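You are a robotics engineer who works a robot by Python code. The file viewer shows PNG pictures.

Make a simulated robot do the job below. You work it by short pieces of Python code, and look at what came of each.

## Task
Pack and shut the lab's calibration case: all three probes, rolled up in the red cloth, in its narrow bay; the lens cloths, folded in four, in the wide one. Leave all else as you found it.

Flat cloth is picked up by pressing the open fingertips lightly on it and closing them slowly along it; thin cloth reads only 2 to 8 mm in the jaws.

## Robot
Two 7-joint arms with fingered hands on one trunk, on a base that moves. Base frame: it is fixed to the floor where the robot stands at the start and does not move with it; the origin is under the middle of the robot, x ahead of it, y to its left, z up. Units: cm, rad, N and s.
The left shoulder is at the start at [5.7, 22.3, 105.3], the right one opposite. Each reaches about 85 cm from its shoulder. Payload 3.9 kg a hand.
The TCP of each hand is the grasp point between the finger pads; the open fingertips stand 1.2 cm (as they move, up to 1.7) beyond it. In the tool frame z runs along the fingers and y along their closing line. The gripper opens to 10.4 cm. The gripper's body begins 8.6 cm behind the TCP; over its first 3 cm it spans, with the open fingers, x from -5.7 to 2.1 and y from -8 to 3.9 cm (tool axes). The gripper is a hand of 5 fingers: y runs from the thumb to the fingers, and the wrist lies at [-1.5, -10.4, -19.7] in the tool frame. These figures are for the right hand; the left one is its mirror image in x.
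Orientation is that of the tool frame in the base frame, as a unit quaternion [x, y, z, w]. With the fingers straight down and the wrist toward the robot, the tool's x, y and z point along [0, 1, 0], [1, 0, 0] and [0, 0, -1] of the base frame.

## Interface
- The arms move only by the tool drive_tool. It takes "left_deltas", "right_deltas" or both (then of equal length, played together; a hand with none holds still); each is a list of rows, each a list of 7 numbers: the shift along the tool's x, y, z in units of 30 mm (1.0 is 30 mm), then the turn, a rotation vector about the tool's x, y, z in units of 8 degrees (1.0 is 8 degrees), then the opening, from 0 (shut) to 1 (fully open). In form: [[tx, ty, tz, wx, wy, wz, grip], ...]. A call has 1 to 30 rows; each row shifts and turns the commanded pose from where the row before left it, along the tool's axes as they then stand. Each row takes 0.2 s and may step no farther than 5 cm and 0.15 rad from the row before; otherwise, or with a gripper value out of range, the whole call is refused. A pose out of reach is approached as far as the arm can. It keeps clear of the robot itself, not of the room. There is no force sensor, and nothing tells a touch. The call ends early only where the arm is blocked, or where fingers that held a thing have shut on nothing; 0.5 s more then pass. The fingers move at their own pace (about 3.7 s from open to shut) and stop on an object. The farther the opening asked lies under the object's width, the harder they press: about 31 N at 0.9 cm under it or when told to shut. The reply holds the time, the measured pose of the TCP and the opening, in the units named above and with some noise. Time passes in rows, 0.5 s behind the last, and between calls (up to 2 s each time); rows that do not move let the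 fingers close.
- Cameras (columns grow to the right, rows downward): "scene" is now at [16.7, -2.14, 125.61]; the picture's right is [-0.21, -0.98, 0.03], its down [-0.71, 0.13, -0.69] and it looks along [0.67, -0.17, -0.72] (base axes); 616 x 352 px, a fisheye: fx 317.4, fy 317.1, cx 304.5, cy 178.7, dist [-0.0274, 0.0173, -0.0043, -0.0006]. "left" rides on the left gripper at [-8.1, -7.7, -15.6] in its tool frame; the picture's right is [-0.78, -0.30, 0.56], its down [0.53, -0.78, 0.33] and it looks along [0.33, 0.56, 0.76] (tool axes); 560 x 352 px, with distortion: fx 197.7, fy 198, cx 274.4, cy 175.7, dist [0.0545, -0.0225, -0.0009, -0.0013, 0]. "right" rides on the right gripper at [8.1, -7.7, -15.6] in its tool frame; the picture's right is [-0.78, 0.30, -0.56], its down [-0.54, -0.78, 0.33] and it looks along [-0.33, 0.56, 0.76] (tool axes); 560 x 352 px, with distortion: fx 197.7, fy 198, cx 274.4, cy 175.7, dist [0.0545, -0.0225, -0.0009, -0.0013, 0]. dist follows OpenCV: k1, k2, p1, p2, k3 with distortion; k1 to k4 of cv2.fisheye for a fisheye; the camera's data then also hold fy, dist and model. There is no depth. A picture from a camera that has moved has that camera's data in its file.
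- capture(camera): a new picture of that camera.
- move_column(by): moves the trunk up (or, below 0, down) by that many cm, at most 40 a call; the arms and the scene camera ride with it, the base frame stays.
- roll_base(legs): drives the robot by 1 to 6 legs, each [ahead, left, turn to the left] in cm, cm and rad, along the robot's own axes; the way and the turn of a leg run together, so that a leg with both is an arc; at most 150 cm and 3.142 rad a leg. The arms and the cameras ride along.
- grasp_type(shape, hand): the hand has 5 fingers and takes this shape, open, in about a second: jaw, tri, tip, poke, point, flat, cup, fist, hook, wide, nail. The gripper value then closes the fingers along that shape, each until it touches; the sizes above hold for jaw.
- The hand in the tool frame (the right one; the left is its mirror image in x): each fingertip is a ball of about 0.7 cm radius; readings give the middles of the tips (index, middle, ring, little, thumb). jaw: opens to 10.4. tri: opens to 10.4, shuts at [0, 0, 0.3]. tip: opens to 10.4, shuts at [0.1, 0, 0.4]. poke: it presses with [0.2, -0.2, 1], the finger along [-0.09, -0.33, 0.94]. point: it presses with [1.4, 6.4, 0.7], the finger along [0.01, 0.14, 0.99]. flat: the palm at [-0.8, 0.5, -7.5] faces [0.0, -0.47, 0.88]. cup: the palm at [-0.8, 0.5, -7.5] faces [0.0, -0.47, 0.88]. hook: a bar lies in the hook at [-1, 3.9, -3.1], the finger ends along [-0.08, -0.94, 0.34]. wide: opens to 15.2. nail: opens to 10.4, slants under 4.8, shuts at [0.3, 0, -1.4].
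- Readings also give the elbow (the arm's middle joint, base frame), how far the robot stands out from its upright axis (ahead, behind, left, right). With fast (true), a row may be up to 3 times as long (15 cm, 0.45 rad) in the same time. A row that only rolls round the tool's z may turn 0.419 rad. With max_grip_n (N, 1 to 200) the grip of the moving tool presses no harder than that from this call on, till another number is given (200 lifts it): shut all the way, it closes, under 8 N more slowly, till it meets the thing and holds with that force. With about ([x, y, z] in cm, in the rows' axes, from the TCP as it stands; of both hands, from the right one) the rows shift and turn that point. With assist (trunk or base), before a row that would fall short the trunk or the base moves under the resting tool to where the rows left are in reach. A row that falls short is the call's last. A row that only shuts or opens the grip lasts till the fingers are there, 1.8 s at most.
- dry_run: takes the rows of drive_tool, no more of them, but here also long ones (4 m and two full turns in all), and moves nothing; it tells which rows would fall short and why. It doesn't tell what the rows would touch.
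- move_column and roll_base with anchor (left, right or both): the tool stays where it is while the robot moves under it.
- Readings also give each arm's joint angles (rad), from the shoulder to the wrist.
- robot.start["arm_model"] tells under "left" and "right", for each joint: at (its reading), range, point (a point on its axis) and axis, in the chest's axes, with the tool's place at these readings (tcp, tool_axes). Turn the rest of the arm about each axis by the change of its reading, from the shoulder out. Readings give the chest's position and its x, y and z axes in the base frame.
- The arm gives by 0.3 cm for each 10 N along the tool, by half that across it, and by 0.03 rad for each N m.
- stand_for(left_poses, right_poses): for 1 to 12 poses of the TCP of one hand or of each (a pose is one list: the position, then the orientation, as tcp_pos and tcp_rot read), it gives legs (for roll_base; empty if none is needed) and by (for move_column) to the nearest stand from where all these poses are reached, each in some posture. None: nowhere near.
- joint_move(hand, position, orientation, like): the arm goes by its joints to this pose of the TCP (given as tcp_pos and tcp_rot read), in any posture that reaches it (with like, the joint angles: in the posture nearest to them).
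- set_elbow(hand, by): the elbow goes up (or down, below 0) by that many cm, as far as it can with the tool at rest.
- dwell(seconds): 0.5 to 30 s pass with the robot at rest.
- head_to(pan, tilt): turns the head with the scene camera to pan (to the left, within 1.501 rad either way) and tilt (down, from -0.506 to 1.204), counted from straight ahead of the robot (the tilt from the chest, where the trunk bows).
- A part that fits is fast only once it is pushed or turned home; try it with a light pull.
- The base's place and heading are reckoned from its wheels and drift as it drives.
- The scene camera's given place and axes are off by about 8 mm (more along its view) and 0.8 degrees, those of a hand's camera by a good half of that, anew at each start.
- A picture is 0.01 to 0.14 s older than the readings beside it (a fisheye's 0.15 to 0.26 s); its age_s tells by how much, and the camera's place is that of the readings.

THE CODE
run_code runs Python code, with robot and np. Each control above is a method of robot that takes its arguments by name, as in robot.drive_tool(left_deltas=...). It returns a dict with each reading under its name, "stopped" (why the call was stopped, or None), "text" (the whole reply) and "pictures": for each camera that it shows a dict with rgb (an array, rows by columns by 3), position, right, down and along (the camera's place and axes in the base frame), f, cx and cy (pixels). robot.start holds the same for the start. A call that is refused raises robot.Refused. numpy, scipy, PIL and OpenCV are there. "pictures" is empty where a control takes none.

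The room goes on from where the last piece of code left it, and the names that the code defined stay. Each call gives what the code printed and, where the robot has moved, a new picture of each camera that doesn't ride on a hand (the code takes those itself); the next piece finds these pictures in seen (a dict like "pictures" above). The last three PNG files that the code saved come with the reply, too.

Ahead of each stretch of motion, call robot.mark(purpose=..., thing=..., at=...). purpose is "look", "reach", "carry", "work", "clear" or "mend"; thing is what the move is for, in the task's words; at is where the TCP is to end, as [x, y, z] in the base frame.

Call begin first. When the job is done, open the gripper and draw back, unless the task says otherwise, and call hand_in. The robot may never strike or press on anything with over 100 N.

Request:
begin()

```text
The code runs in /workdir/runs/start0.
clock: 0.0
left_tcp_pos: [58.09, 15.9, 107.36]
left_tcp_rot: [0.707, 0.708, -0.001, -0.001]
left_gripper_width: 10.37
left_shape: jaw
left_fingertips: [[-0.55, 5.71, 0.38], [1.11, 5.95, 0.41], [2.78, 5.96, -0.11], [4.3, 5.65, -1.91], [-0.01, -5.93, 0.23]]
left_joint angles: [1.96, 0.604, -1.187, 1.569, 1.225, -1.698, 0.878]
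left_elbow: [32.8, 39.4, 112.2]
right_tcp_pos: [39.32, -31.61, 103.27]
right_tcp_rot: [0.708, 0.706, 0.0, 0.0]
right_gripper_width: 10.37
right_shape: jaw
right_fingertips: [[0.61, 5.81, 0.34], [-1.04, 5.86, 0.35], [-2.81, 5.91, -0.03], [-4.29, 5.75, -1.92], [0.02, -5.87, 0.23]]
right_joint angles: [1.768, 1.356, -0.881, 2.244, -1.614, 1.716, -2.3]
right_elbow: [14.1, -54.0, 106.8]
trunk travel left (down, up): [-17.7, 21.5]
robot x, y, heading: [0.14, 0.26, 0.002]
stands out: [66.0, 42.0, 47.0, 61.0]
chest position: [1.92, -0.09, 105.86]
chest axes: [[0.9862, 0.0001, -0.1656], [0.0, 1.0, 0.0009], [0.1656, -0.0009, 0.9862]]
head pan, tilt: [-0.215, 0.649]
at 0 s; pictures: scene
```

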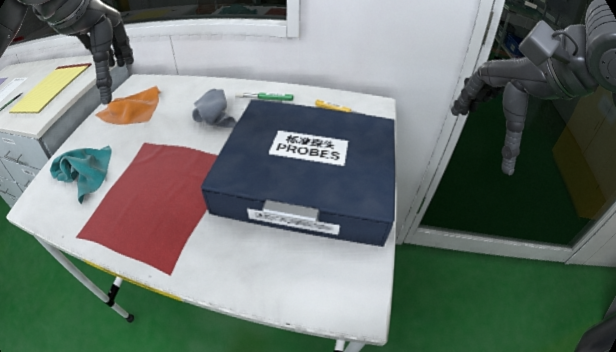

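```python
import numpy as np, cv2
from PIL import Image
print(robot.start.keys())
for k,v in robot.start.items():
    if k not in('pictures','text'): print(k, v)
p=robot.start['pictures']['scene']
print({k:v for k,v in p.items() if k!='rgb'})
def save(p,name,s=2,crop=None):
    im=p['rgb'] if isinstance(p,dict) else p
    if crop is not None: im=im[crop[1]:crop[3],crop[0]:crop[2]]
    im=cv2.resize(im,None,fx=s,fy=s,interpolation=cv2.INTER_CUBIC)
    Image.fromarray(im).save(name)
r=robot.capture(camera='scene'); S0=r['pictures']['scene']
L0=robot.capture(camera='left')['pictures']['left']
R0=robot.capture(camera='right')['pictures']['right']
save(S0,'s.png',3);save(L0,'l.png',3);save(R0,'r.png',3)
print({k:v for k,v in L0.items() if k!='rgb'})
```

```text
dict_keys(['stopped', 'text', 'clock', 'left_tcp_pos', 'left_tcp_rot', 'left_gripper_width', 'left_shape', 'left_fingertips', 'left_joint angles', 'left_elbow', 'right_tcp_pos', 'right_tcp_rot', 'right_gripper_width', 'right_shape', 'right_fingertips', 'right_joint angles', 'right_elbow', 'trunk travel left (down, up)', 'robot x, y, heading', 'stands out', 'chest position', 'chest axes', 'head pan, tilt', 'pictures', 'arm_model'])
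stopped None
clock 0.0
left_tcp_pos [58.09, 15.9, 107.36]
left_tcp_rot [0.707, 0.708, -0.001, -0.001]
left_gripper_width 10.37
left_shape jaw
left_fingertips [[-0.55, 5.71, 0.38], [1.11, 5.95, 0.41], [2.78, 5.96, -0.11], [4.3, 5.65, -1.91], [-0.01, -5.93, 0.23]]
left_joint angles [1.96, 0.604, -1.187, 1.569, 1.225, -1.698, 0.878]
left_elbow [32.8, 39.4, 112.2]
right_tcp_pos [39.32, -31.61, 103.27]
right_tcp_rot [0.708, 0.706, 0.0, 0.0]
right_gripper_width 10.37
right_shape jaw
right_fingertips [[0.61, 5.81, 0.34], [-1.04, 5.86, 0.35], [-2.81, 5.91, -0.03], [-4.29, 5.75, -1.92], [0.02, -5.87, 0.23]]
right_joint angles [1.768, 1.356, -0.881, 2.244, -1.614, 1.716, -2.3]
right_elbow [14.1, -54.0, 106.8]
trunk travel left (down, up) [-17.7, 21.5]
robot x, y, heading [0.14, 0.26, 0.002]
stands out [66.0, 42.0, 47.0, 61.0]
chest position [1.92, -0.09, 105.86]
chest axes [[0.9862, 0.0001, -0.1656], [0.0, 1.0, 0.0009], [0.1656, -0.0009, 0.9862]]
head pan, tilt [-0.215, 0.649]
arm_model {'left': {'at': [1.96018, 0.60423, -1.18613, 1.56888, 1.22487, -1.69838, 0.87773], 'range': [[-1.15192, 2.96706], [-0.40143, 2.56563], [-2.56563, 2.56563], [0.03491, 2.51327], [-2.86234, 2.86234], [-2.00713, 2.00713], [-3.00197, 3.00197]], 'point': [[3.83, 15.45, 0.03], [3.83, 22.4, 0.02], [11.31, 27.98, 3.1], [29.44, 39.49, 11.38], [34.3, 33.26, 17.31], [41.4, 17.61, 28.6], [45.39, 17.61, 24.82]], 'axis': [[-0.0001, -1.0, 0.0009], [-0.3811, 0.0009, 0.9245], [-0.7609, -0.5683, -0.3132], [0.5504, -0.3096, -0.7754], [-0.3451, 0.7613, -0.5489], [-0.5286, -0.6409, -0.5566], [-0.7254, 0.0005, 0.6884]], 'slides': [False, False, False, False, False, False, False], 'tcp': [54.96, 16.09, 10.88], 'tool_axes': [[-0.0015, 1.0, -0.0022], [0.9863, 0.0018, 0.165], [0.165, -0.0019, -0.9863]]}, 'right': {'at': [1.76784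, 1.3563, -0.88087, 2.24449, -1.61495, 1.71531, -2.29965], 'range': [[-1.15192, 2.96706], [-0.40143, 2.56563], [-2.56563, 2.56563], [0.03491, 2.51327], [-2.86234, 2.86234], [-2.00713, 2.00713], [-3.00197, 3.00197]], 'point': [[3.82, -15.26, 0.06], [3.82, -22.21, 0.06], [5.87, -31.82, 0.48], [11.88, -53.89, 3.01], [16.35, -48.07, 9.63], [23.53, -32.89, 21.49], [27.53, -32.9, 17.72]], 'axis': [[-0.0001, -1.0, 0.0009], [0.1974, -0.0009, -0.9803], [0.2085, -0.9771, 0.0429], [-0.762, -0.1348, 0.6334], [0.3491, 0.7383, 0.5771], [-0.5114, 0.6662, -0.5429], [0.7268, -0.0019, -0.6869]], 'slides': [False, False, False, False, False, False, False], 'tcp': [37.12, -31.43, 3.79], 'tool_axes': [[0.0015, 1.0, -0.0011], [0.986, -0.0013, 0.167], [0.167, -0.0014, -0.986]]}}
{'position': array([ 16.7 ,  -2.14, 125.61]), 'right': array([-0.2108, -0.9769,  0.0345]), 'down': array([-0.714 ,  0.1298, -0.6881]), 'along': array([ 0.6677, -0.1697, -0.7248]), 'f': 317.4, 'cx': 304.5, 'cy': 178.7, 'fy': 317.1, 'dist': array([-0.0274,  0.0173, -0.0043, -0.0006]), 'model': 'fisheye', 'age_s': 0.223}
{'position': array([ 50.54,   7.7 , 122.98]), 'right': array([-0.2953, -0.7763, -0.557 ]), 'down': array([-0.7785,  0.5334, -0.3307]), 'along': array([ 0.5539,  0.336 , -0.7619]), 'f': 197.7, 'cx': 274.4, 'cy': 175.7, 'fy': 198.0, 'dist': array([ 0.0545, -0.0225, -0.0009, -0.0013,  0.    ]), 'model': 'radial', 'age_s': 0.046}
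at 0 s; pictures: s.png, l.png, r.png
```

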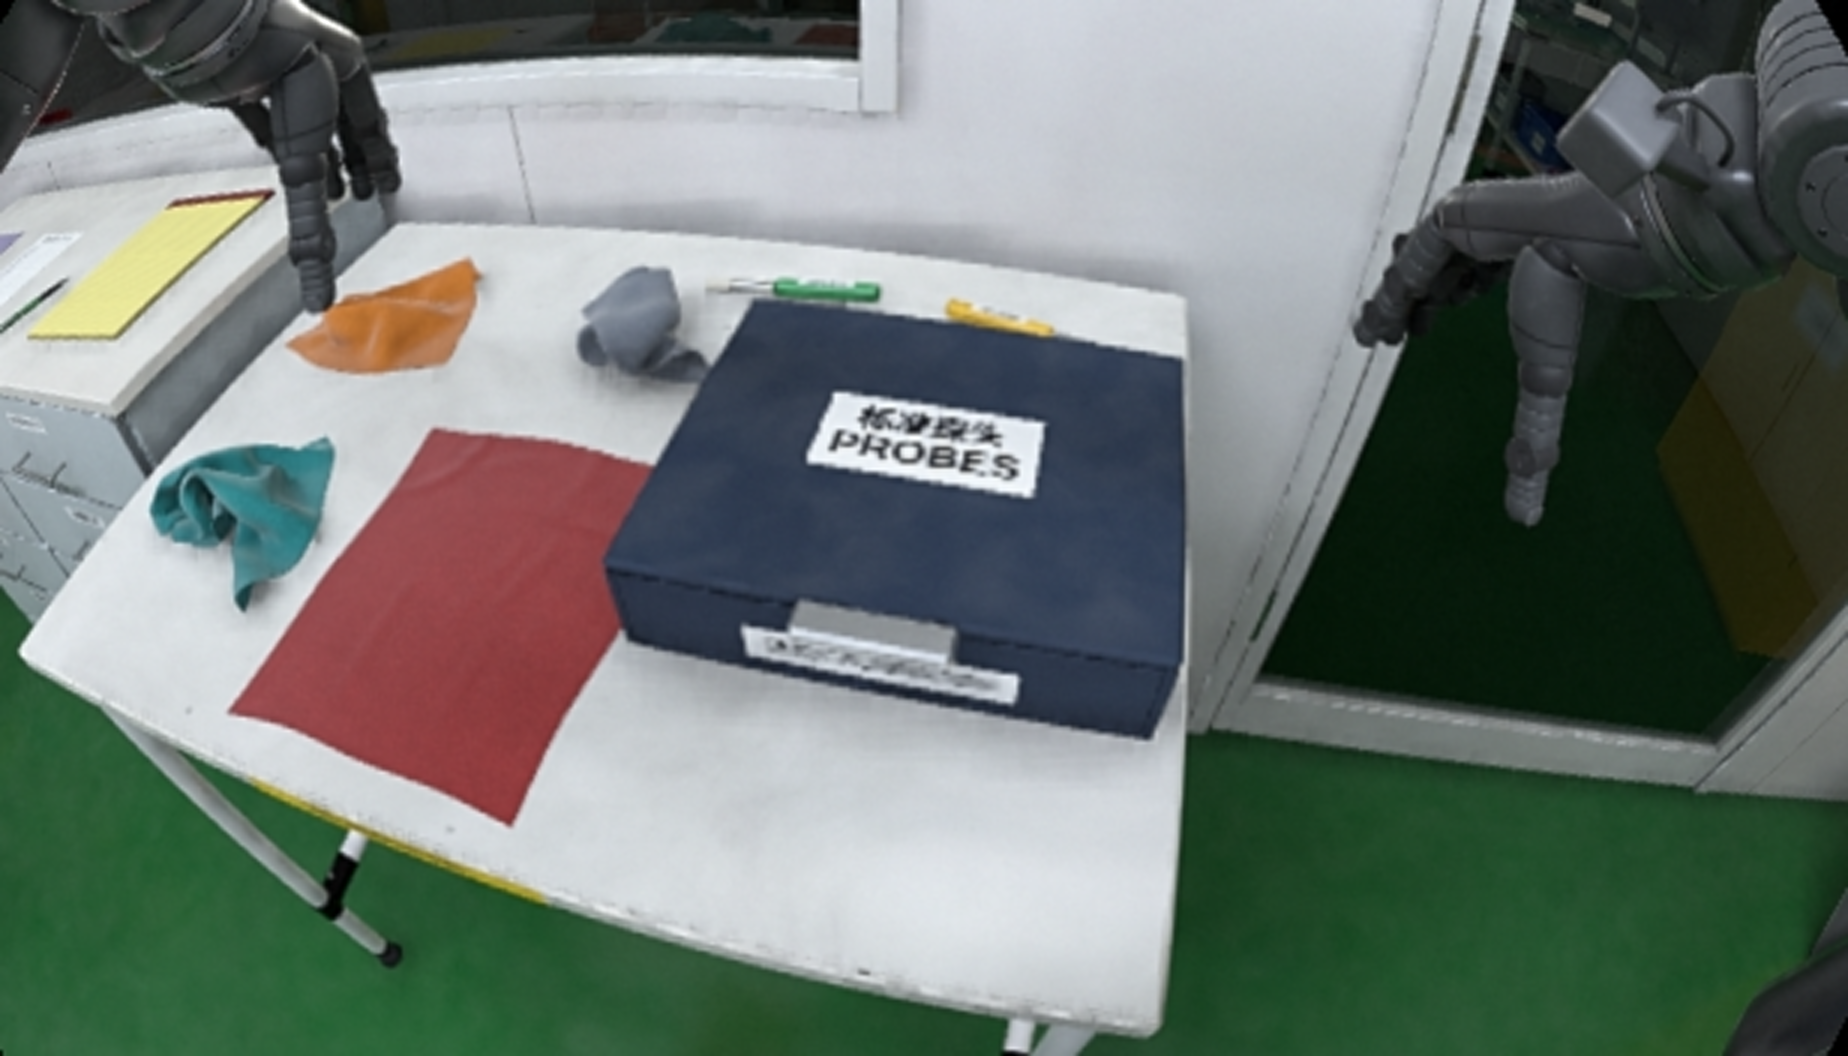

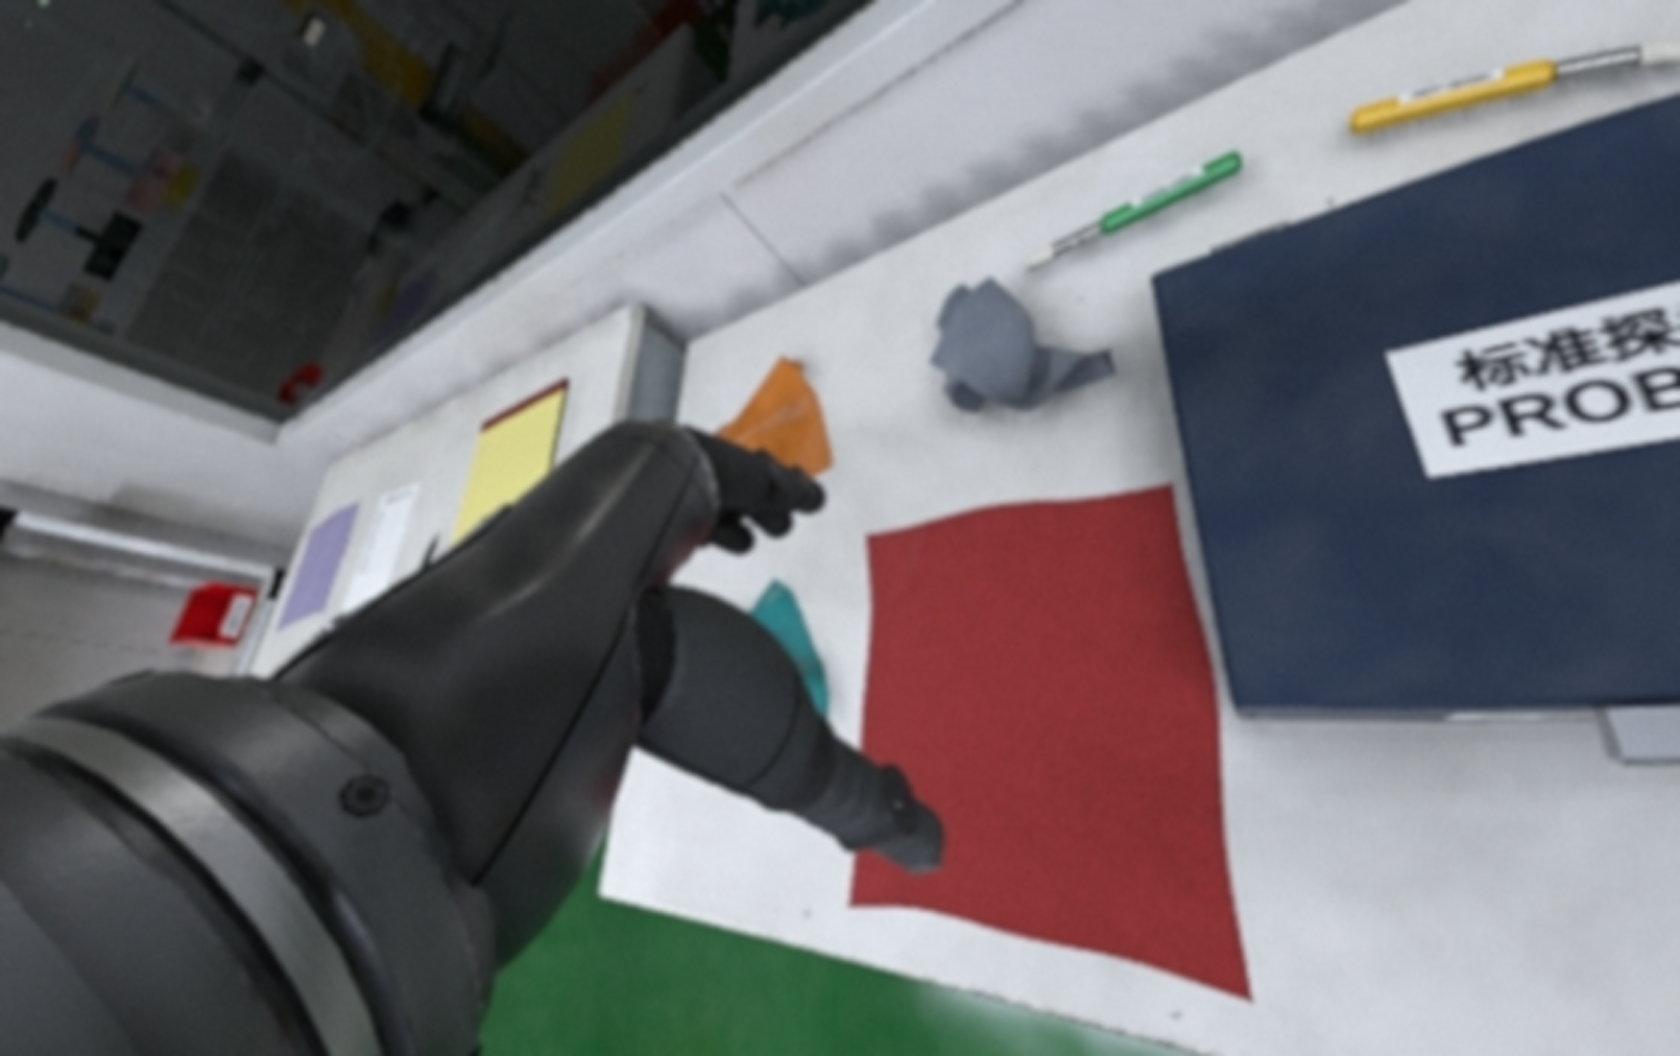

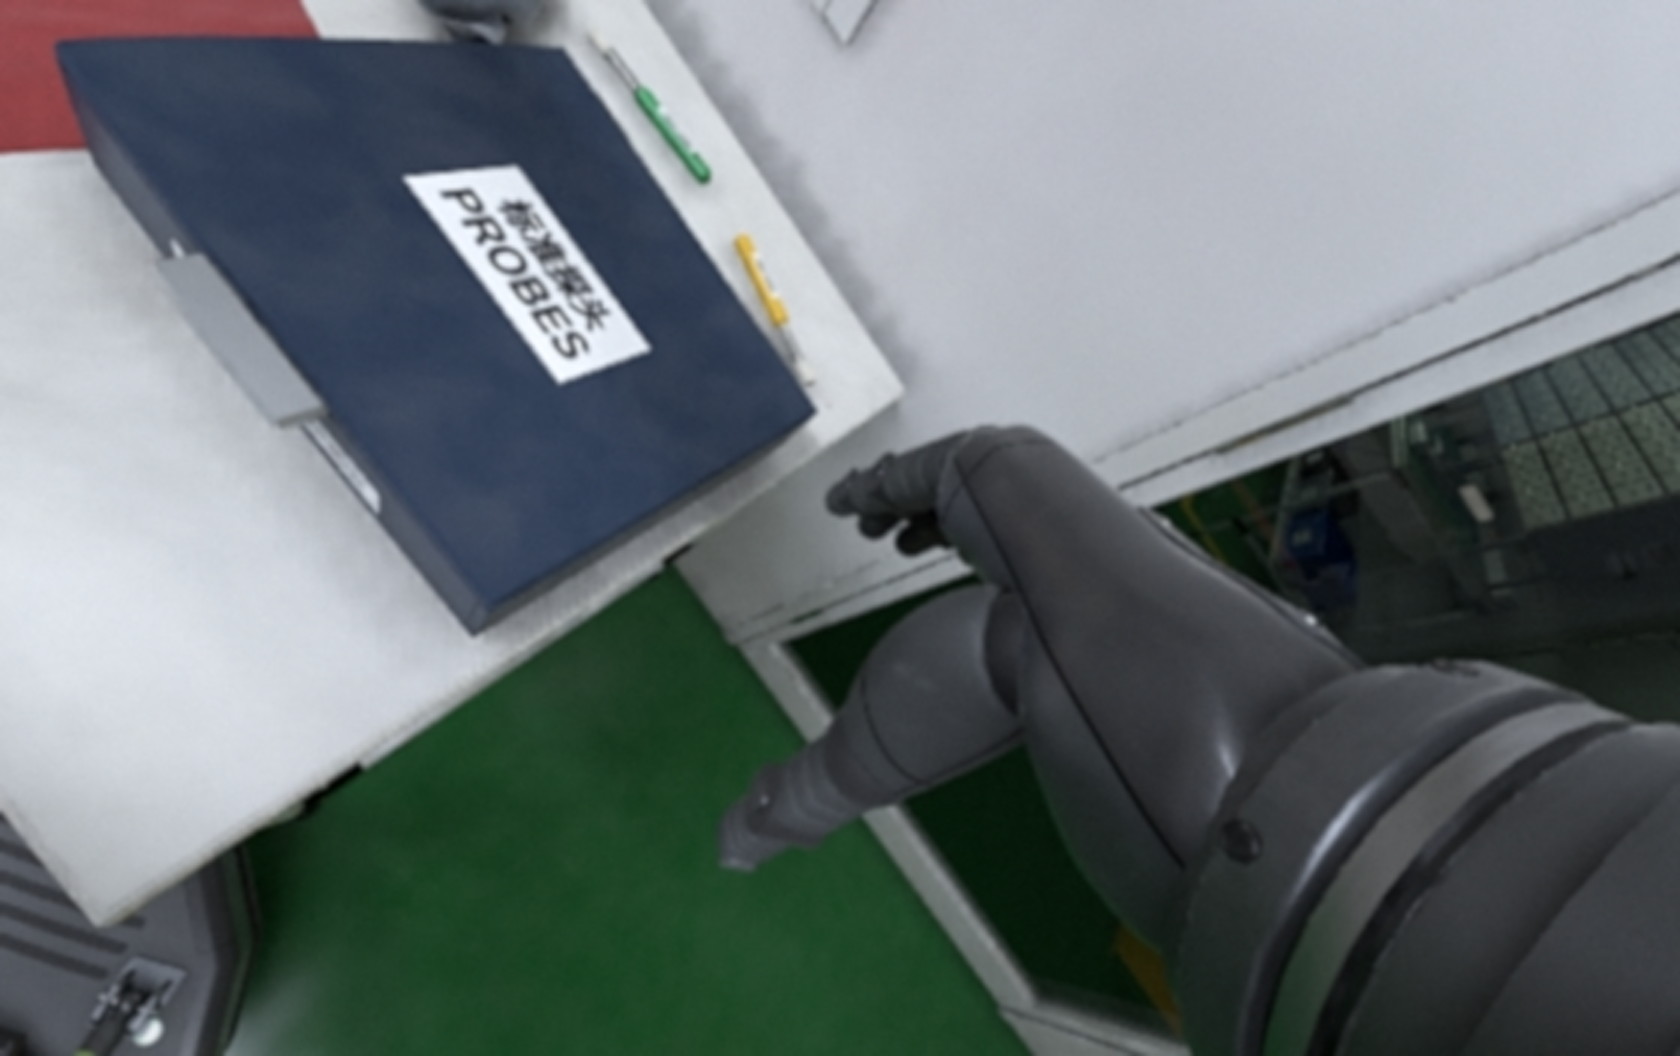

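```python
from scipy.spatial.transform import Rotation as Rot
def K(p): return np.array([[p['f'],0,p['cx']],[0,p.get('fy',p['f']),p['cy']],[0,0,1.]])
def Rm(p):
    R=np.array([p['right'],p['down'],p['along']]).T
    u,s,vt=np.linalg.svd(R); return u@vt
def ray(p,uv):
    uv=np.array(uv,float).reshape(-1,1,2)
    if p['model']=='fisheye': n=cv2.fisheye.undistortPoints(uv,K(p),np.array(p['dist']).reshape(4,1))
    else: n=cv2.undistortPointsIter(uv,K(p),np.array(p['dist']),None,None,(3,50,1e-9))
    n=n.reshape(-1,2); d=np.c_[n,np.ones(len(n))]@Rm(p).T
    d/=np.linalg.norm(d,axis=1)[:,None]
    return d[0] if len(d)==1 else d
def proj(p,X):
    X=np.array(X,float).reshape(-1,3); c=(X-p['position'])@Rm(p)
    if p['model']=='fisheye':
        r=np.hypot(c[:,0],c[:,1]); th=np.arctan2(r,c[:,2]); k=p['dist']
        td=th*(1+k[0]*th**2+k[1]*th**4+k[2]*th**6+k[3]*th**8)
        uv=np.c_[p['f']*td*c[:,0]/np.maximum(r,1e-9)+p['cx'],p['fy']*td*c[:,1]/np.maximum(r,1e-9)+p['cy']]
    else:
        k=p['dist']; x=c[:,0]/c[:,2]; y=c[:,1]/c[:,2]; r2=x*x+y*y
        g=1+k[0]*r2+k[1]*r2*r2+k[4]*r2**3
        xd=x*g+2*k[2]*x*y+k[3]*(r2+2*x*x); yd=y*g+k[2]*(r2+2*y*y)+2*k[3]*x*y
        uv=np.c_[p['f']*xd+p['cx'],p['fy']*yd+p['cy']]
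        uv[(c[:,2]<=0.01)|(r2>4.0)]=-1000
    return uv[0] if len(uv)==1 else uv
def onz(p,uv,z):
    d=ray(p,uv); 
    if d.ndim==1: return p['position']+d*(z-p['position'][2])/d[2]
    return p['position']+d*((z-p['position'][2])/d[:,2])[:,None]
def tri(*obs):
    A=np.zeros((3,3));b=np.zeros(3)
    for p,uv in obs:
        d=ray(p,uv);M=np.eye(3)-np.outer(d,d);A+=M;b+=M@p['position']
    X=np.linalg.solve(A,b)
    return X,[round(float(np.linalg.norm(proj(p,X)-np.array(uv))),1) for p,uv in obs]
def u3(x,y,s=3): return ((x+0.5)/s-0.5,(y+0.5)/s-0.5)
np.set_printoptions(precision=2,suppress=True)
pts={'red FL':[(S0,u3(229,712)),(L0,u3(850,906))],
'red FR':[(S0,u3(511,826)),(L0,u3(1252,1001))],
'red BL':[(S0,u3(432,428)),(L0,u3(867,537))],
'red BR':[(R0,u3(319,38)),(L0,u3(1172,485))],
'table FL':[(S0,u3(20,655)),(L0,u3(598,893))],
'table BR':[(S0,u3(1186,297)),(R0,u3(903,390))],
'table FR':[(S0,u3(1160,1030)),(R0,u3(103,925))],
'lid FL':[(S0,u3(605,560)),(L0,u3(1237,708)),(R0,u3(57,44))],
'lid BL':[(S0,u3(752,299)),(L0,u3(1154,275)),(R0,u3(563,48))],
'lid BR':[(S0,u3(1183,359)),(R0,u3(816,410))],
'lid FR':[(S0,u3(1182,655)),(R0,u3(485,606))],
'base FR':[(S0,u3(1150,740)),(R0,u3(474,635))],
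'label BL':[(S0,u3(834,392)),(L0,u3(1386,352)),(R0,u3(516,166))],
'label FL':[(S0,u3(807,462)),(L0,u3(1430,478)),(R0,u3(404,177))],
'tab FL':[(S0,u3(789,630)),(L0,u3(1624,760)),(R0,u3(160,263))],
'tab FR':[(S0,u3(951,655)),(R0,u3(277,422))],
'tab BR':[(S0,u3(957,626)),(R0,u3(325,407))],
'green end':[(S0,u3(880,292)),(L0,u3(1240,160)),(R0,u3(706,181))],
'green neck':[(S0,u3(775,288)),(L0,u3(1104,225)),(R0,u3(640,90))],
'green tip':[(S0,u3(706,289)),(L0,u3(1027,266)),(R0,u3(591,36))],
'yel end':[(S0,u3(947,309)),(L0,u3(1352,122)),(R0,u3(741,236))],
'yel neck':[(S0,u3(1054,331)),(L0,u3(1555,70)),(R0,u3(782,322))],
'orange top':[(S0,u3(470,259)),(L0,u3(783,357))],
'teal':[(S0,u3(329,437)),(L0,u3(777,580))],
}
for k,o in pts.items(): print(k,*tri(*o))
def avg(cam,n=6):
    ps=[robot.capture(camera=cam)['pictures'][cam] for i in range(n)]
    p=dict(ps[-1]); p['rgb']=np.mean([q['rgb'].astype(float) for q in ps],0).astype(np.uint8); return p
SA=avg('scene')
save(SA,'a.png',10,(235,190,355,245))
save(SA,'b.png',6,(30,70,260,215))
print(robot.capture(camera='scene')['text'])
```

```text
red FL [52.98 36.74 77.73] [0.2, 0.2]
red FR [42.39 14.17 78.1 ] [0.1, 0.2]
red BL [78.87 23.47 79.07] [0.4, 0.4]
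red BR [65.79  2.58 84.72] [3.7, 3.4]
table FL [62.75 66.64 75.84] [0.6, 0.7]
table BR [ 79.02 -42.02  82.8 ] [3.9, 3.6]
table FR [ 24.3  -17.78  79.44] [0.1, 0.2]
lid FL [54.1   6.52 85.99] [2.2, 1.1, 2.9]
lid BL [79.01 -4.54 86.13] [2.9, 0.5, 3.7]
lid BR [ 62.88 -32.68  88.78] [3.7, 3.5]
lid FR [ 39.78 -22.32  88.9 ] [3.1, 3.5]
base FR [ 40.1  -22.62  80.51] [1.4, 1.5]
label BL [66.05 -8.78 86.37] [2.7, 1.0, 3.7]
label FL [59.65 -6.02 86.31] [2.6, 1.4, 3.1]
tab FL [47.37 -3.47 86.01] [1.9, 0.9, 2.4]
tab FR [ 43.21 -11.32  87.35] [2.9, 3.3]
tab BR [ 44.89 -12.05  87.37] [3.0, 3.4]
green end [ 88.25 -16.09  79.46] [3.3, 0.7, 3.7]
green neck [91.44 -6.99 79.46] [1.9, 0.6, 2.6]
green tip [93.9  -0.8  78.68] [2.2, 0.9, 3.0]
yel end [ 85.03 -21.54  79.39] [2.5, 0.5, 2.8]
yel neck [ 78.67 -29.04  80.15] [4.1, 2.2, 3.9]
orange top [102.93  23.35  81.64] [0.3, 0.3]
teal [80.89 34.26 78.5 ] [0.3, 0.3]
taken
at 0 s; pictures: a.png, b.png
```

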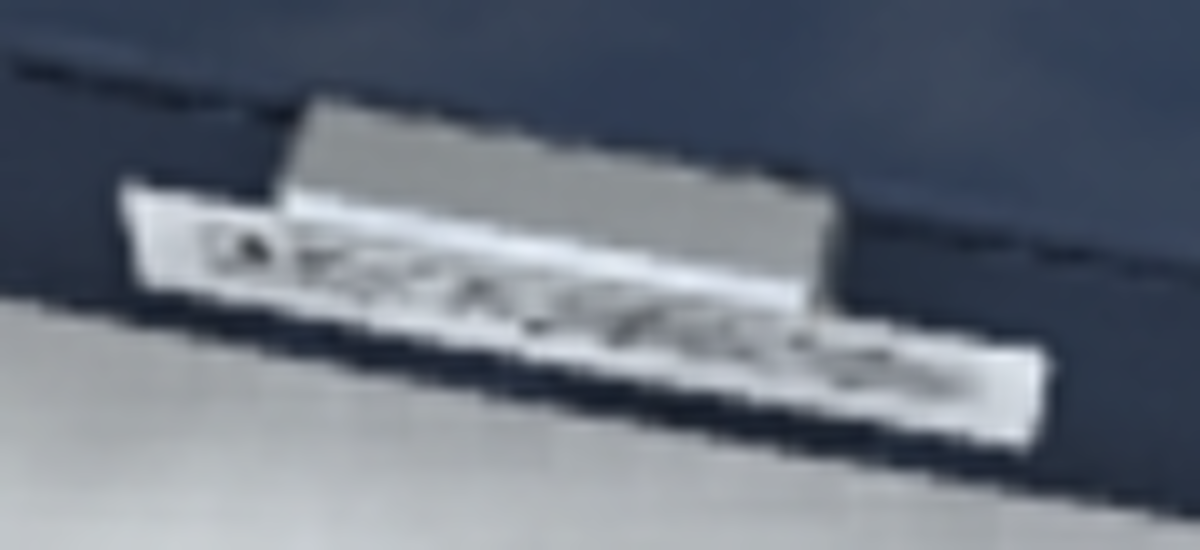

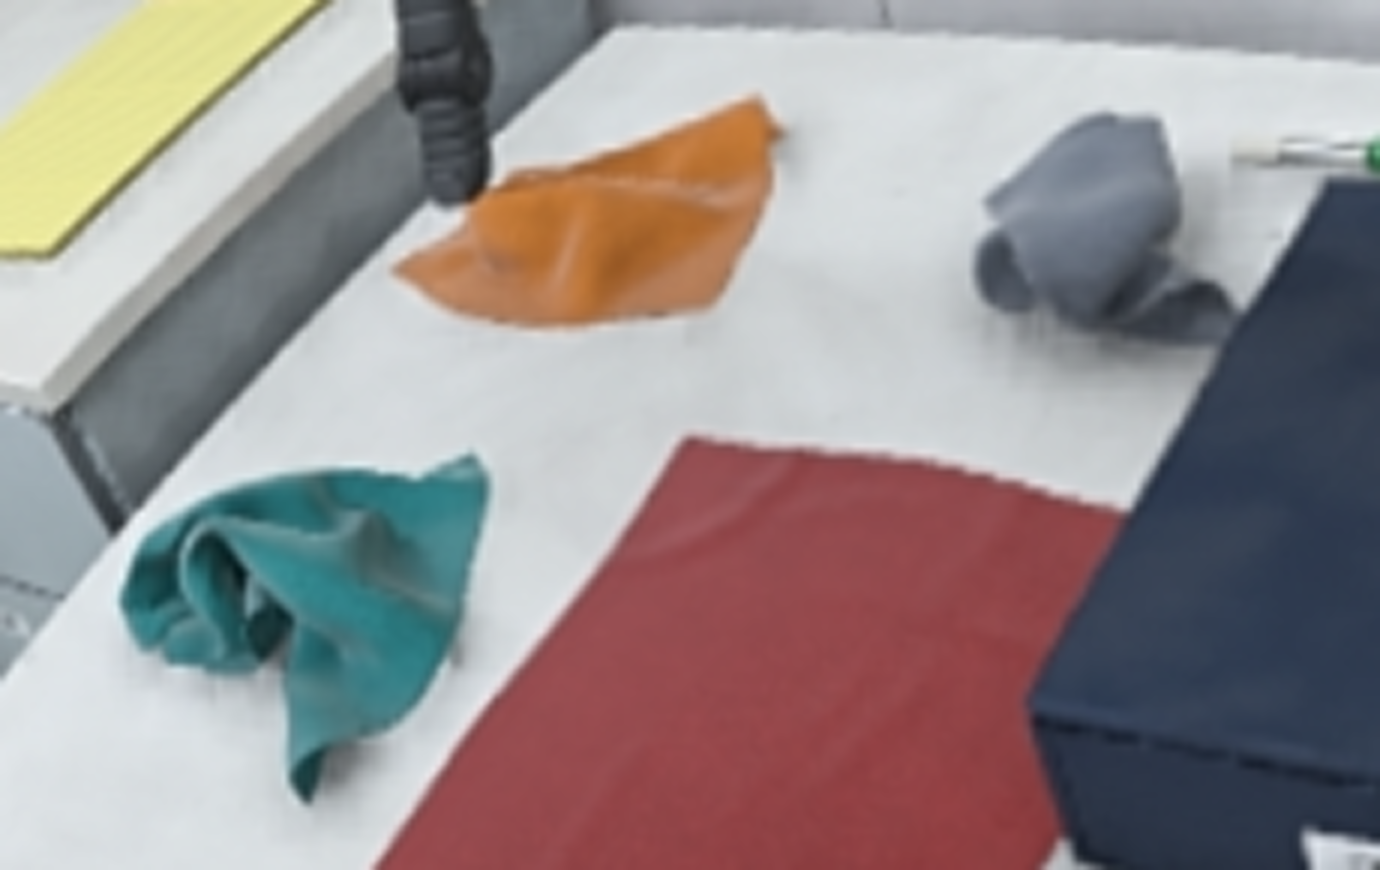

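```python
th=np.radians(-24.5); U=np.array([np.cos(th),np.sin(th),0]); V=np.array([-np.sin(th),np.cos(th),0]); Z=np.array([0,0,1.])
def T(u,v,z): return U*u+V*v+Z*z
def uvz(X): X=np.array(X); return np.stack([X@U,X@V,X@Z],-1)
def rect(p,O,ex,ey,w,h,s):
    xs,ys=np.meshgrid(np.arange(int(w*s))/s,np.arange(int(h*s))/s)
    X=O+xs[...,None]*ex+ys[...,None]*ey
    uv=proj(p,X.reshape(-1,3)).reshape(xs.shape+(2,)).astype(np.float32)
    return cv2.remap(p['rgb'],uv[...,0],uv[...,1],cv2.INTER_CUBIC)
def top(p,u0,u1,v0,v1,z,s=12,grid=5):
    im=rect(p,T(u1,v1,z),-V,-U,v1-v0,u1-u0,s).copy()
    if grid:
        ov=im.copy()
        for u in np.arange(np.ceil(u0/grid)*grid,u1,grid):
            y=int(round((u1-u)*s)); cv2.line(ov,(0,y),(im.shape[1],y),(0,255,255),1); cv2.putText(im,'%g'%u,(2,y-2),0,0.45,(255,0,255),1);cv2.putText(ov,'%g'%u,(2,y-2),0,0.45,(255,0,255),1)
        for v in np.arange(np.ceil(v0/grid)*grid,v1,grid):
            x=int(round((v1-v)*s)); cv2.line(ov,(x,0),(x,im.shape[0]),(0,255,255),1); cv2.putText(im,'%g'%v,(x+2,12),0,0.45,(255,0,255),1);cv2.putText(ov,'%g'%v,(x+2,12),0,0.45,(255,0,255),1)
        im=cv2.addWeighted(im,0.7,ov,0.3,0)
    return im
Image.fromarray(top(SA,20,110,-15,95,78)).save('a.png')
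LA=avg('left');RA=avg('right')
Image.fromarray(top(LA,20,110,-15,95,78)).save('b.png')
im=rect(SA,T(46.5,24,86),-V,-Z,24,8,50)
Image.fromarray(im).save('c.png')
print('foot',uvz(onz(S0,u3(390,955),1.5)))
for z in (20,30,40): print('base',z,[onz(R0,u3(*q),z) for q in [(245,845),(262,920),(235,1040)]])
```

```text
foot [33.38 81.03  1.5 ]
base 20 [array([ 23.16, -15.13,  20.  ]), array([ 17.5 , -21.06,  20.  ]), array([  7.74, -25.55,  20.  ])]
base 30 [array([ 24.01, -15.97,  30.  ]), array([ 18.92, -21.3 ,  30.  ]), array([ 10.15, -25.35,  30.  ])]
base 40 [array([ 24.86, -16.82,  40.  ]), array([ 20.35, -21.55,  40.  ]), array([ 12.55, -25.14,  40.  ])]
at 0 s; pictures: a.png, b.png, c.png
```

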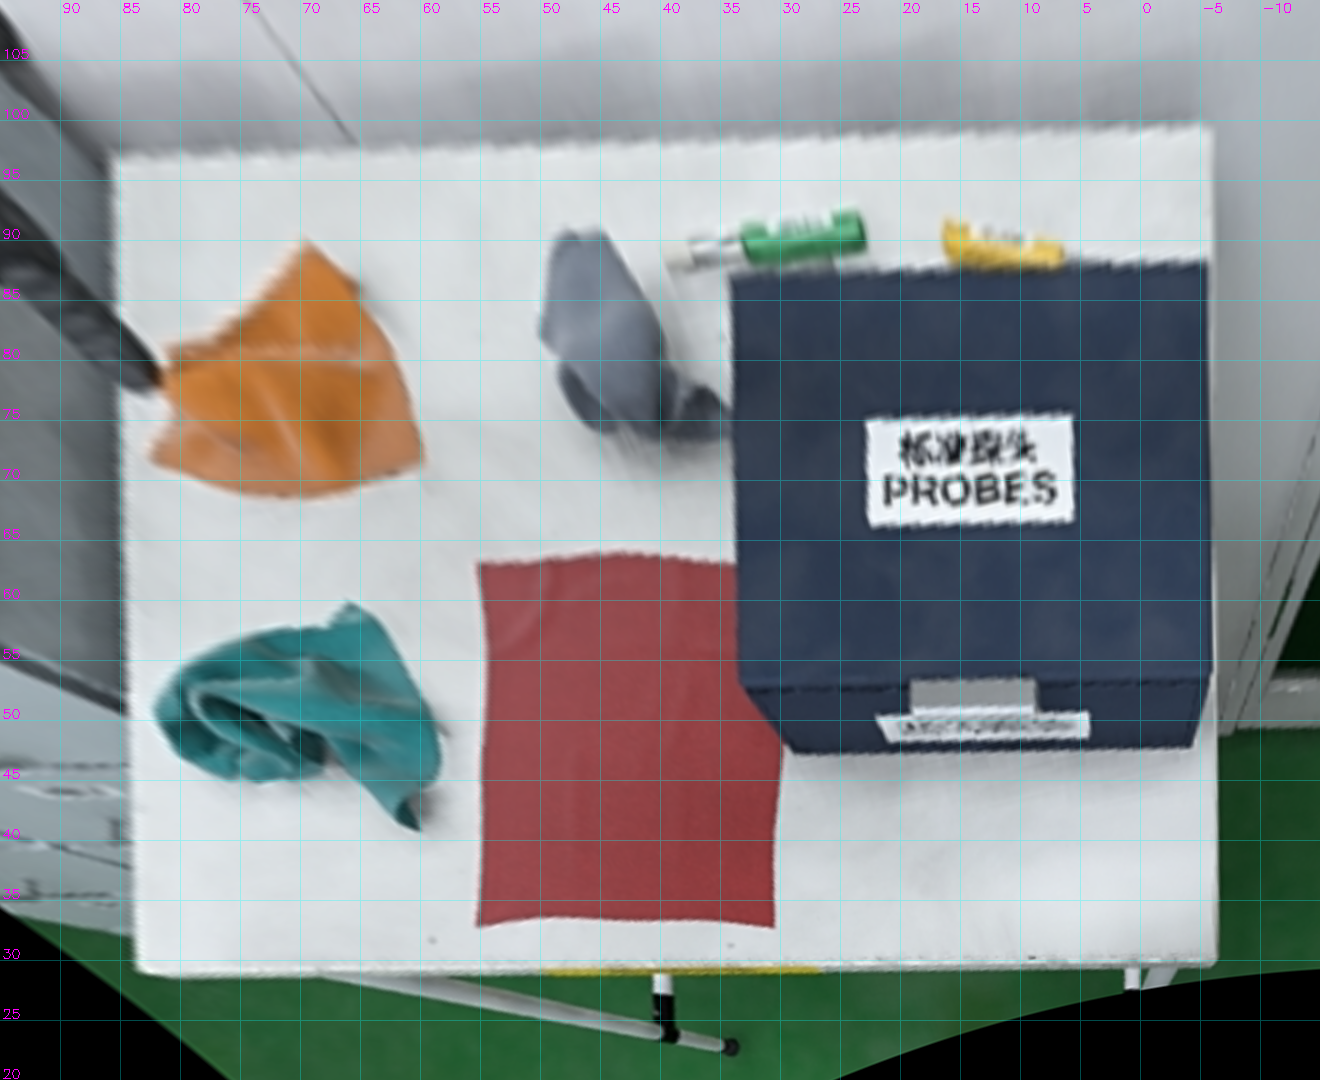

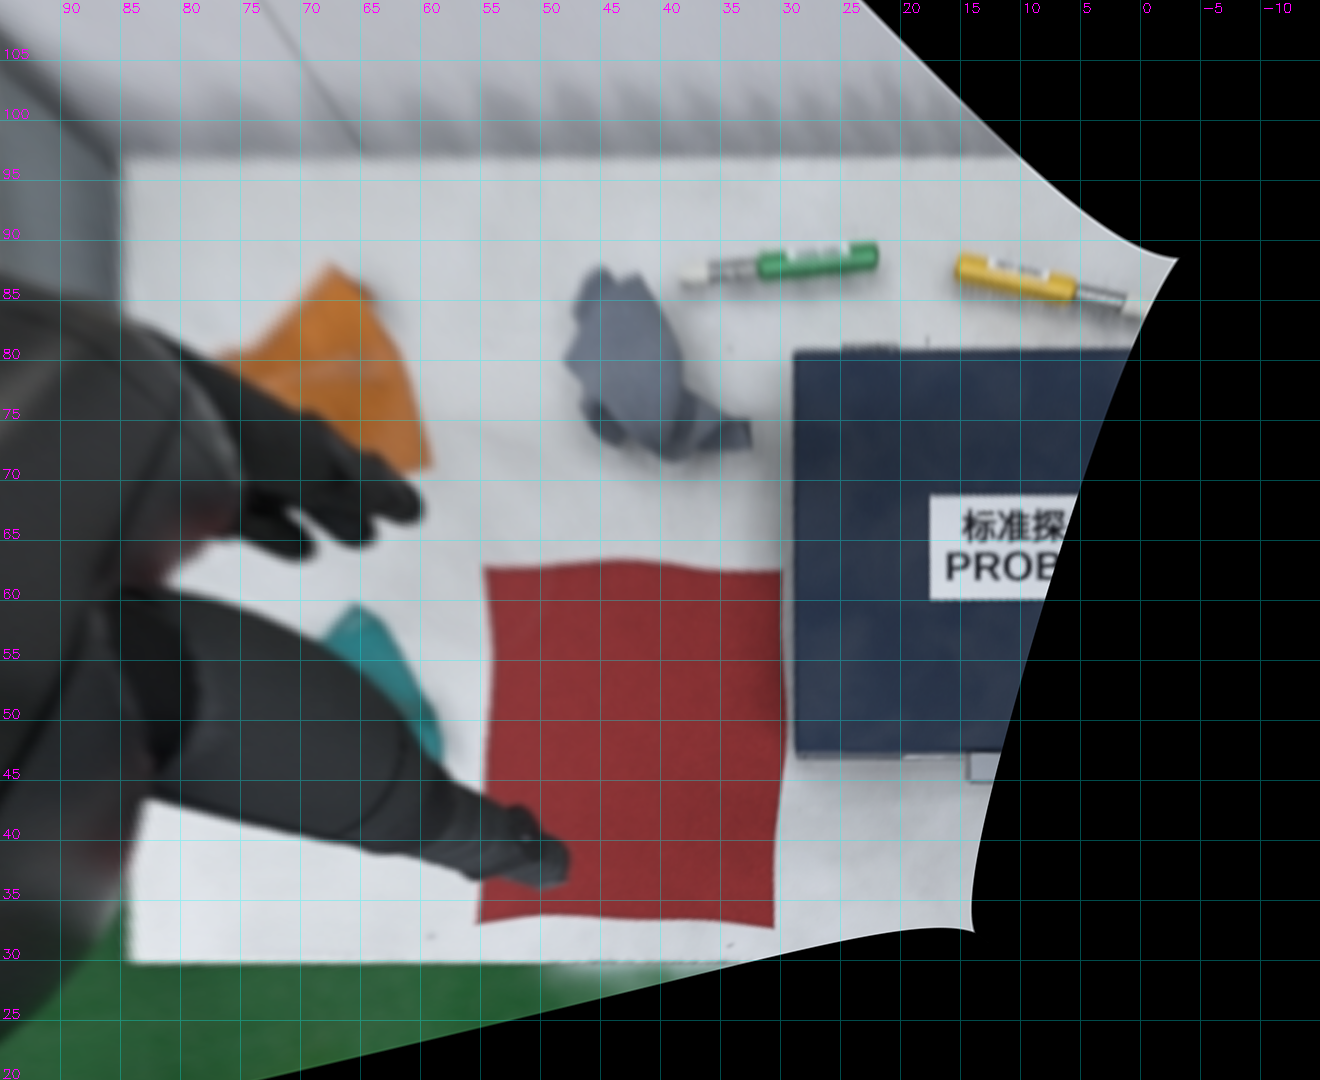

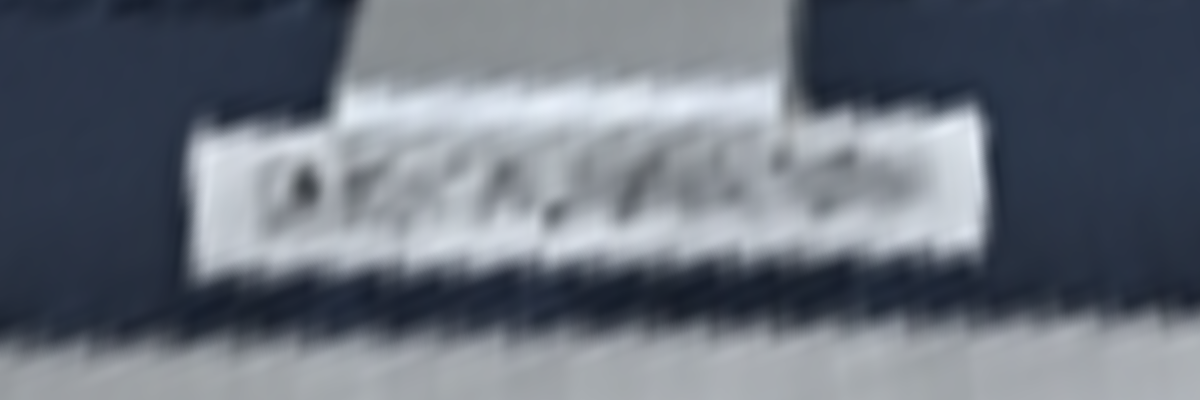

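```python
from scipy.optimize import least_squares
AM=robot.start['arm_model']
def fk(h,q,full=False):
    m=AM[h]; R=np.eye(3); t=np.zeros(3); P=[]
    for i in range(7):
        a=np.array(m['axis'][i]);a/=np.linalg.norm(a); p=np.array(m['point'][i])
        P.append(R@p+t)
        Ri=Rot.from_rotvec(a*(q[i]-m['at'][i])).as_matrix()
        t=t+R@(p-Ri@p); R=R@Ri
    A=np.array(m['tool_axes']).T
    if full: return R@np.array(m['tcp'])+t,R@A,np.array(P)
    return R@np.array(m['tcp'])+t,R@A
ST=dict(robot.start)
def chest(st=None):
    st=st or ST; return np.array(st['chest position']),np.array(st['chest axes']).T
for h in('left','right'):
    c,C=chest(); p,R=fk(h,ST[h+'_joint angles']); print(c+C@p,ST[h+'_tcp_pos'], (C@R).round(2).tolist())
def ori(yaw=0,pitch=0,roll=0):
    # yaw: tool y from U toward V (deg); pitch>0: fingers tip toward tool y; roll about tool y
    R0_=np.array([V,U,-Z]).T
    return Rot.from_rotvec(Z*np.radians(yaw)).as_matrix()@R0_@Rot.from_rotvec([-np.radians(pitch),0,0]).as_matrix()@Rot.from_rotvec([0,np.radians(roll),0]).as_matrix()
def pose(X,R): return list(map(float,X))+list(map(float,Rot.from_matrix(R).as_quat()))
print(ori(0,20)[:,2]@np.array([U,V,Z]).T)
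for name,l,r_ in [('probes',None,[pose(T(88,27,79),ori()),pose(T(86,10,79),ori()),pose(T(55,43,80),ori())]),
  ('probes near',None,[pose(T(88,27,79),ori()),pose(T(86,10,79),ori()),pose(T(40,43,80),ori())]),
  ('red',[pose(T(34,50,79),ori()),pose(T(62,50,79),ori())],[pose(T(34,36,79),ori()),pose(T(62,36,79),ori())]),
  ('orange',[pose(T(72,82,79),ori()),pose(T(88,69,79),ori())],[pose(T(71,60,79),ori())])]:
    kw={}
    if l: kw['left_poses']=l
    if r_: kw['right_poses']=r_
    o=robot.stand_for(**kw); print(name,o['text'])
```

```text
[ 57.92  15.98 107.46] [58.09, 15.9, 107.36] [[-0.0, 1.0, -0.0], [1.0, 0.0, -0.0], [-0.0, -0.0, -1.0]]
[ 39.14 -31.52 103.42] [39.32, -31.61, 103.27] [[0.0, 1.0, 0.0], [1.0, -0.0, -0.0], [-0.0, 0.0, -1.0]]
[ 0.34 -0.   -0.94]
probes legs: [[15.0, 15.0, 0.0], [0.0, 0.0, 0.262]]
by: -10.0
probes near legs: [[15.0, 15.0, 0.0], [0.0, 0.0, 0.262]]
by: -10.0
red legs: [[7.5, 7.5, 0.0]]
by: -10.0
orange legs: [[45.0, 30.0, 0.0], [0.0, 0.0, -0.524]]
by: 10.0
at 0 s; pictures: scene
```

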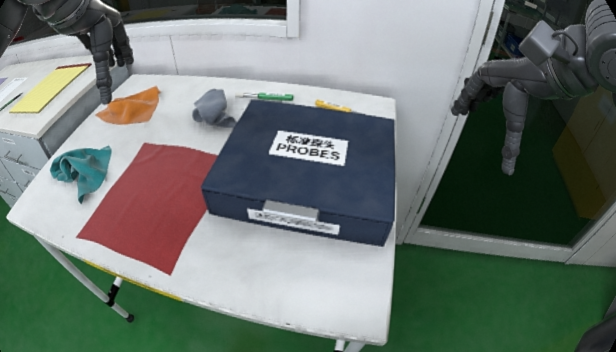

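```python
robot.mark(purpose='look',thing='table legs and floor before the base moves',at=ST['right_tcp_pos'])
r=robot.head_to(pan=0.0,tilt=0.9); ST.update(r); print(r['text'])
S1=avg('scene'); save(S1,'a.png',3)
```

```text
clock: 1.2
left_tcp_pos: [58.13, 15.92, 107.35]
left_tcp_rot: [0.707, 0.708, -0.001, -0.001]
left_gripper_width: 10.37
left_shape: jaw
left_fingertips: [[-0.55, 5.71, 0.38], [1.11, 5.95, 0.41], [2.78, 5.96, -0.11], [4.3, 5.65, -1.91], [-0.01, -5.93, 0.23]]
left_joint angles: [1.96, 0.604, -1.187, 1.567, 1.225, -1.698, 0.876]
left_elbow: [32.9, 39.4, 112.2]
right_tcp_pos: [39.35, -31.58, 103.24]
right_tcp_rot: [0.708, 0.706, 0.0, -0.001]
right_gripper_width: 10.37
right_shape: jaw
right_fingertips: [[0.61, 5.81, 0.34], [-1.04, 5.86, 0.35], [-2.81, 5.91, -0.03], [-4.29, 5.75, -1.92], [0.02, -5.87, 0.23]]
right_joint angles: [1.766, 1.354, -0.881, 2.243, -1.614, 1.716, -2.299]
right_elbow: [14.2, -54.0, 106.8]
trunk travel left (down, up): [-17.7, 21.5]
robot x, y, heading: [0.14, 0.26, 0.002]
stands out: [66.0, 42.0, 47.0, 61.0]
chest position: [1.92, -0.09, 105.86]
chest axes: [[0.9862, 0.0001, -0.1656], [0.0, 1.0, 0.0009], [0.1656, -0.0009, 0.9862]]
head pan, tilt: [0.0, 0.901]
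at 1 s; pictures: scene, a.png
```

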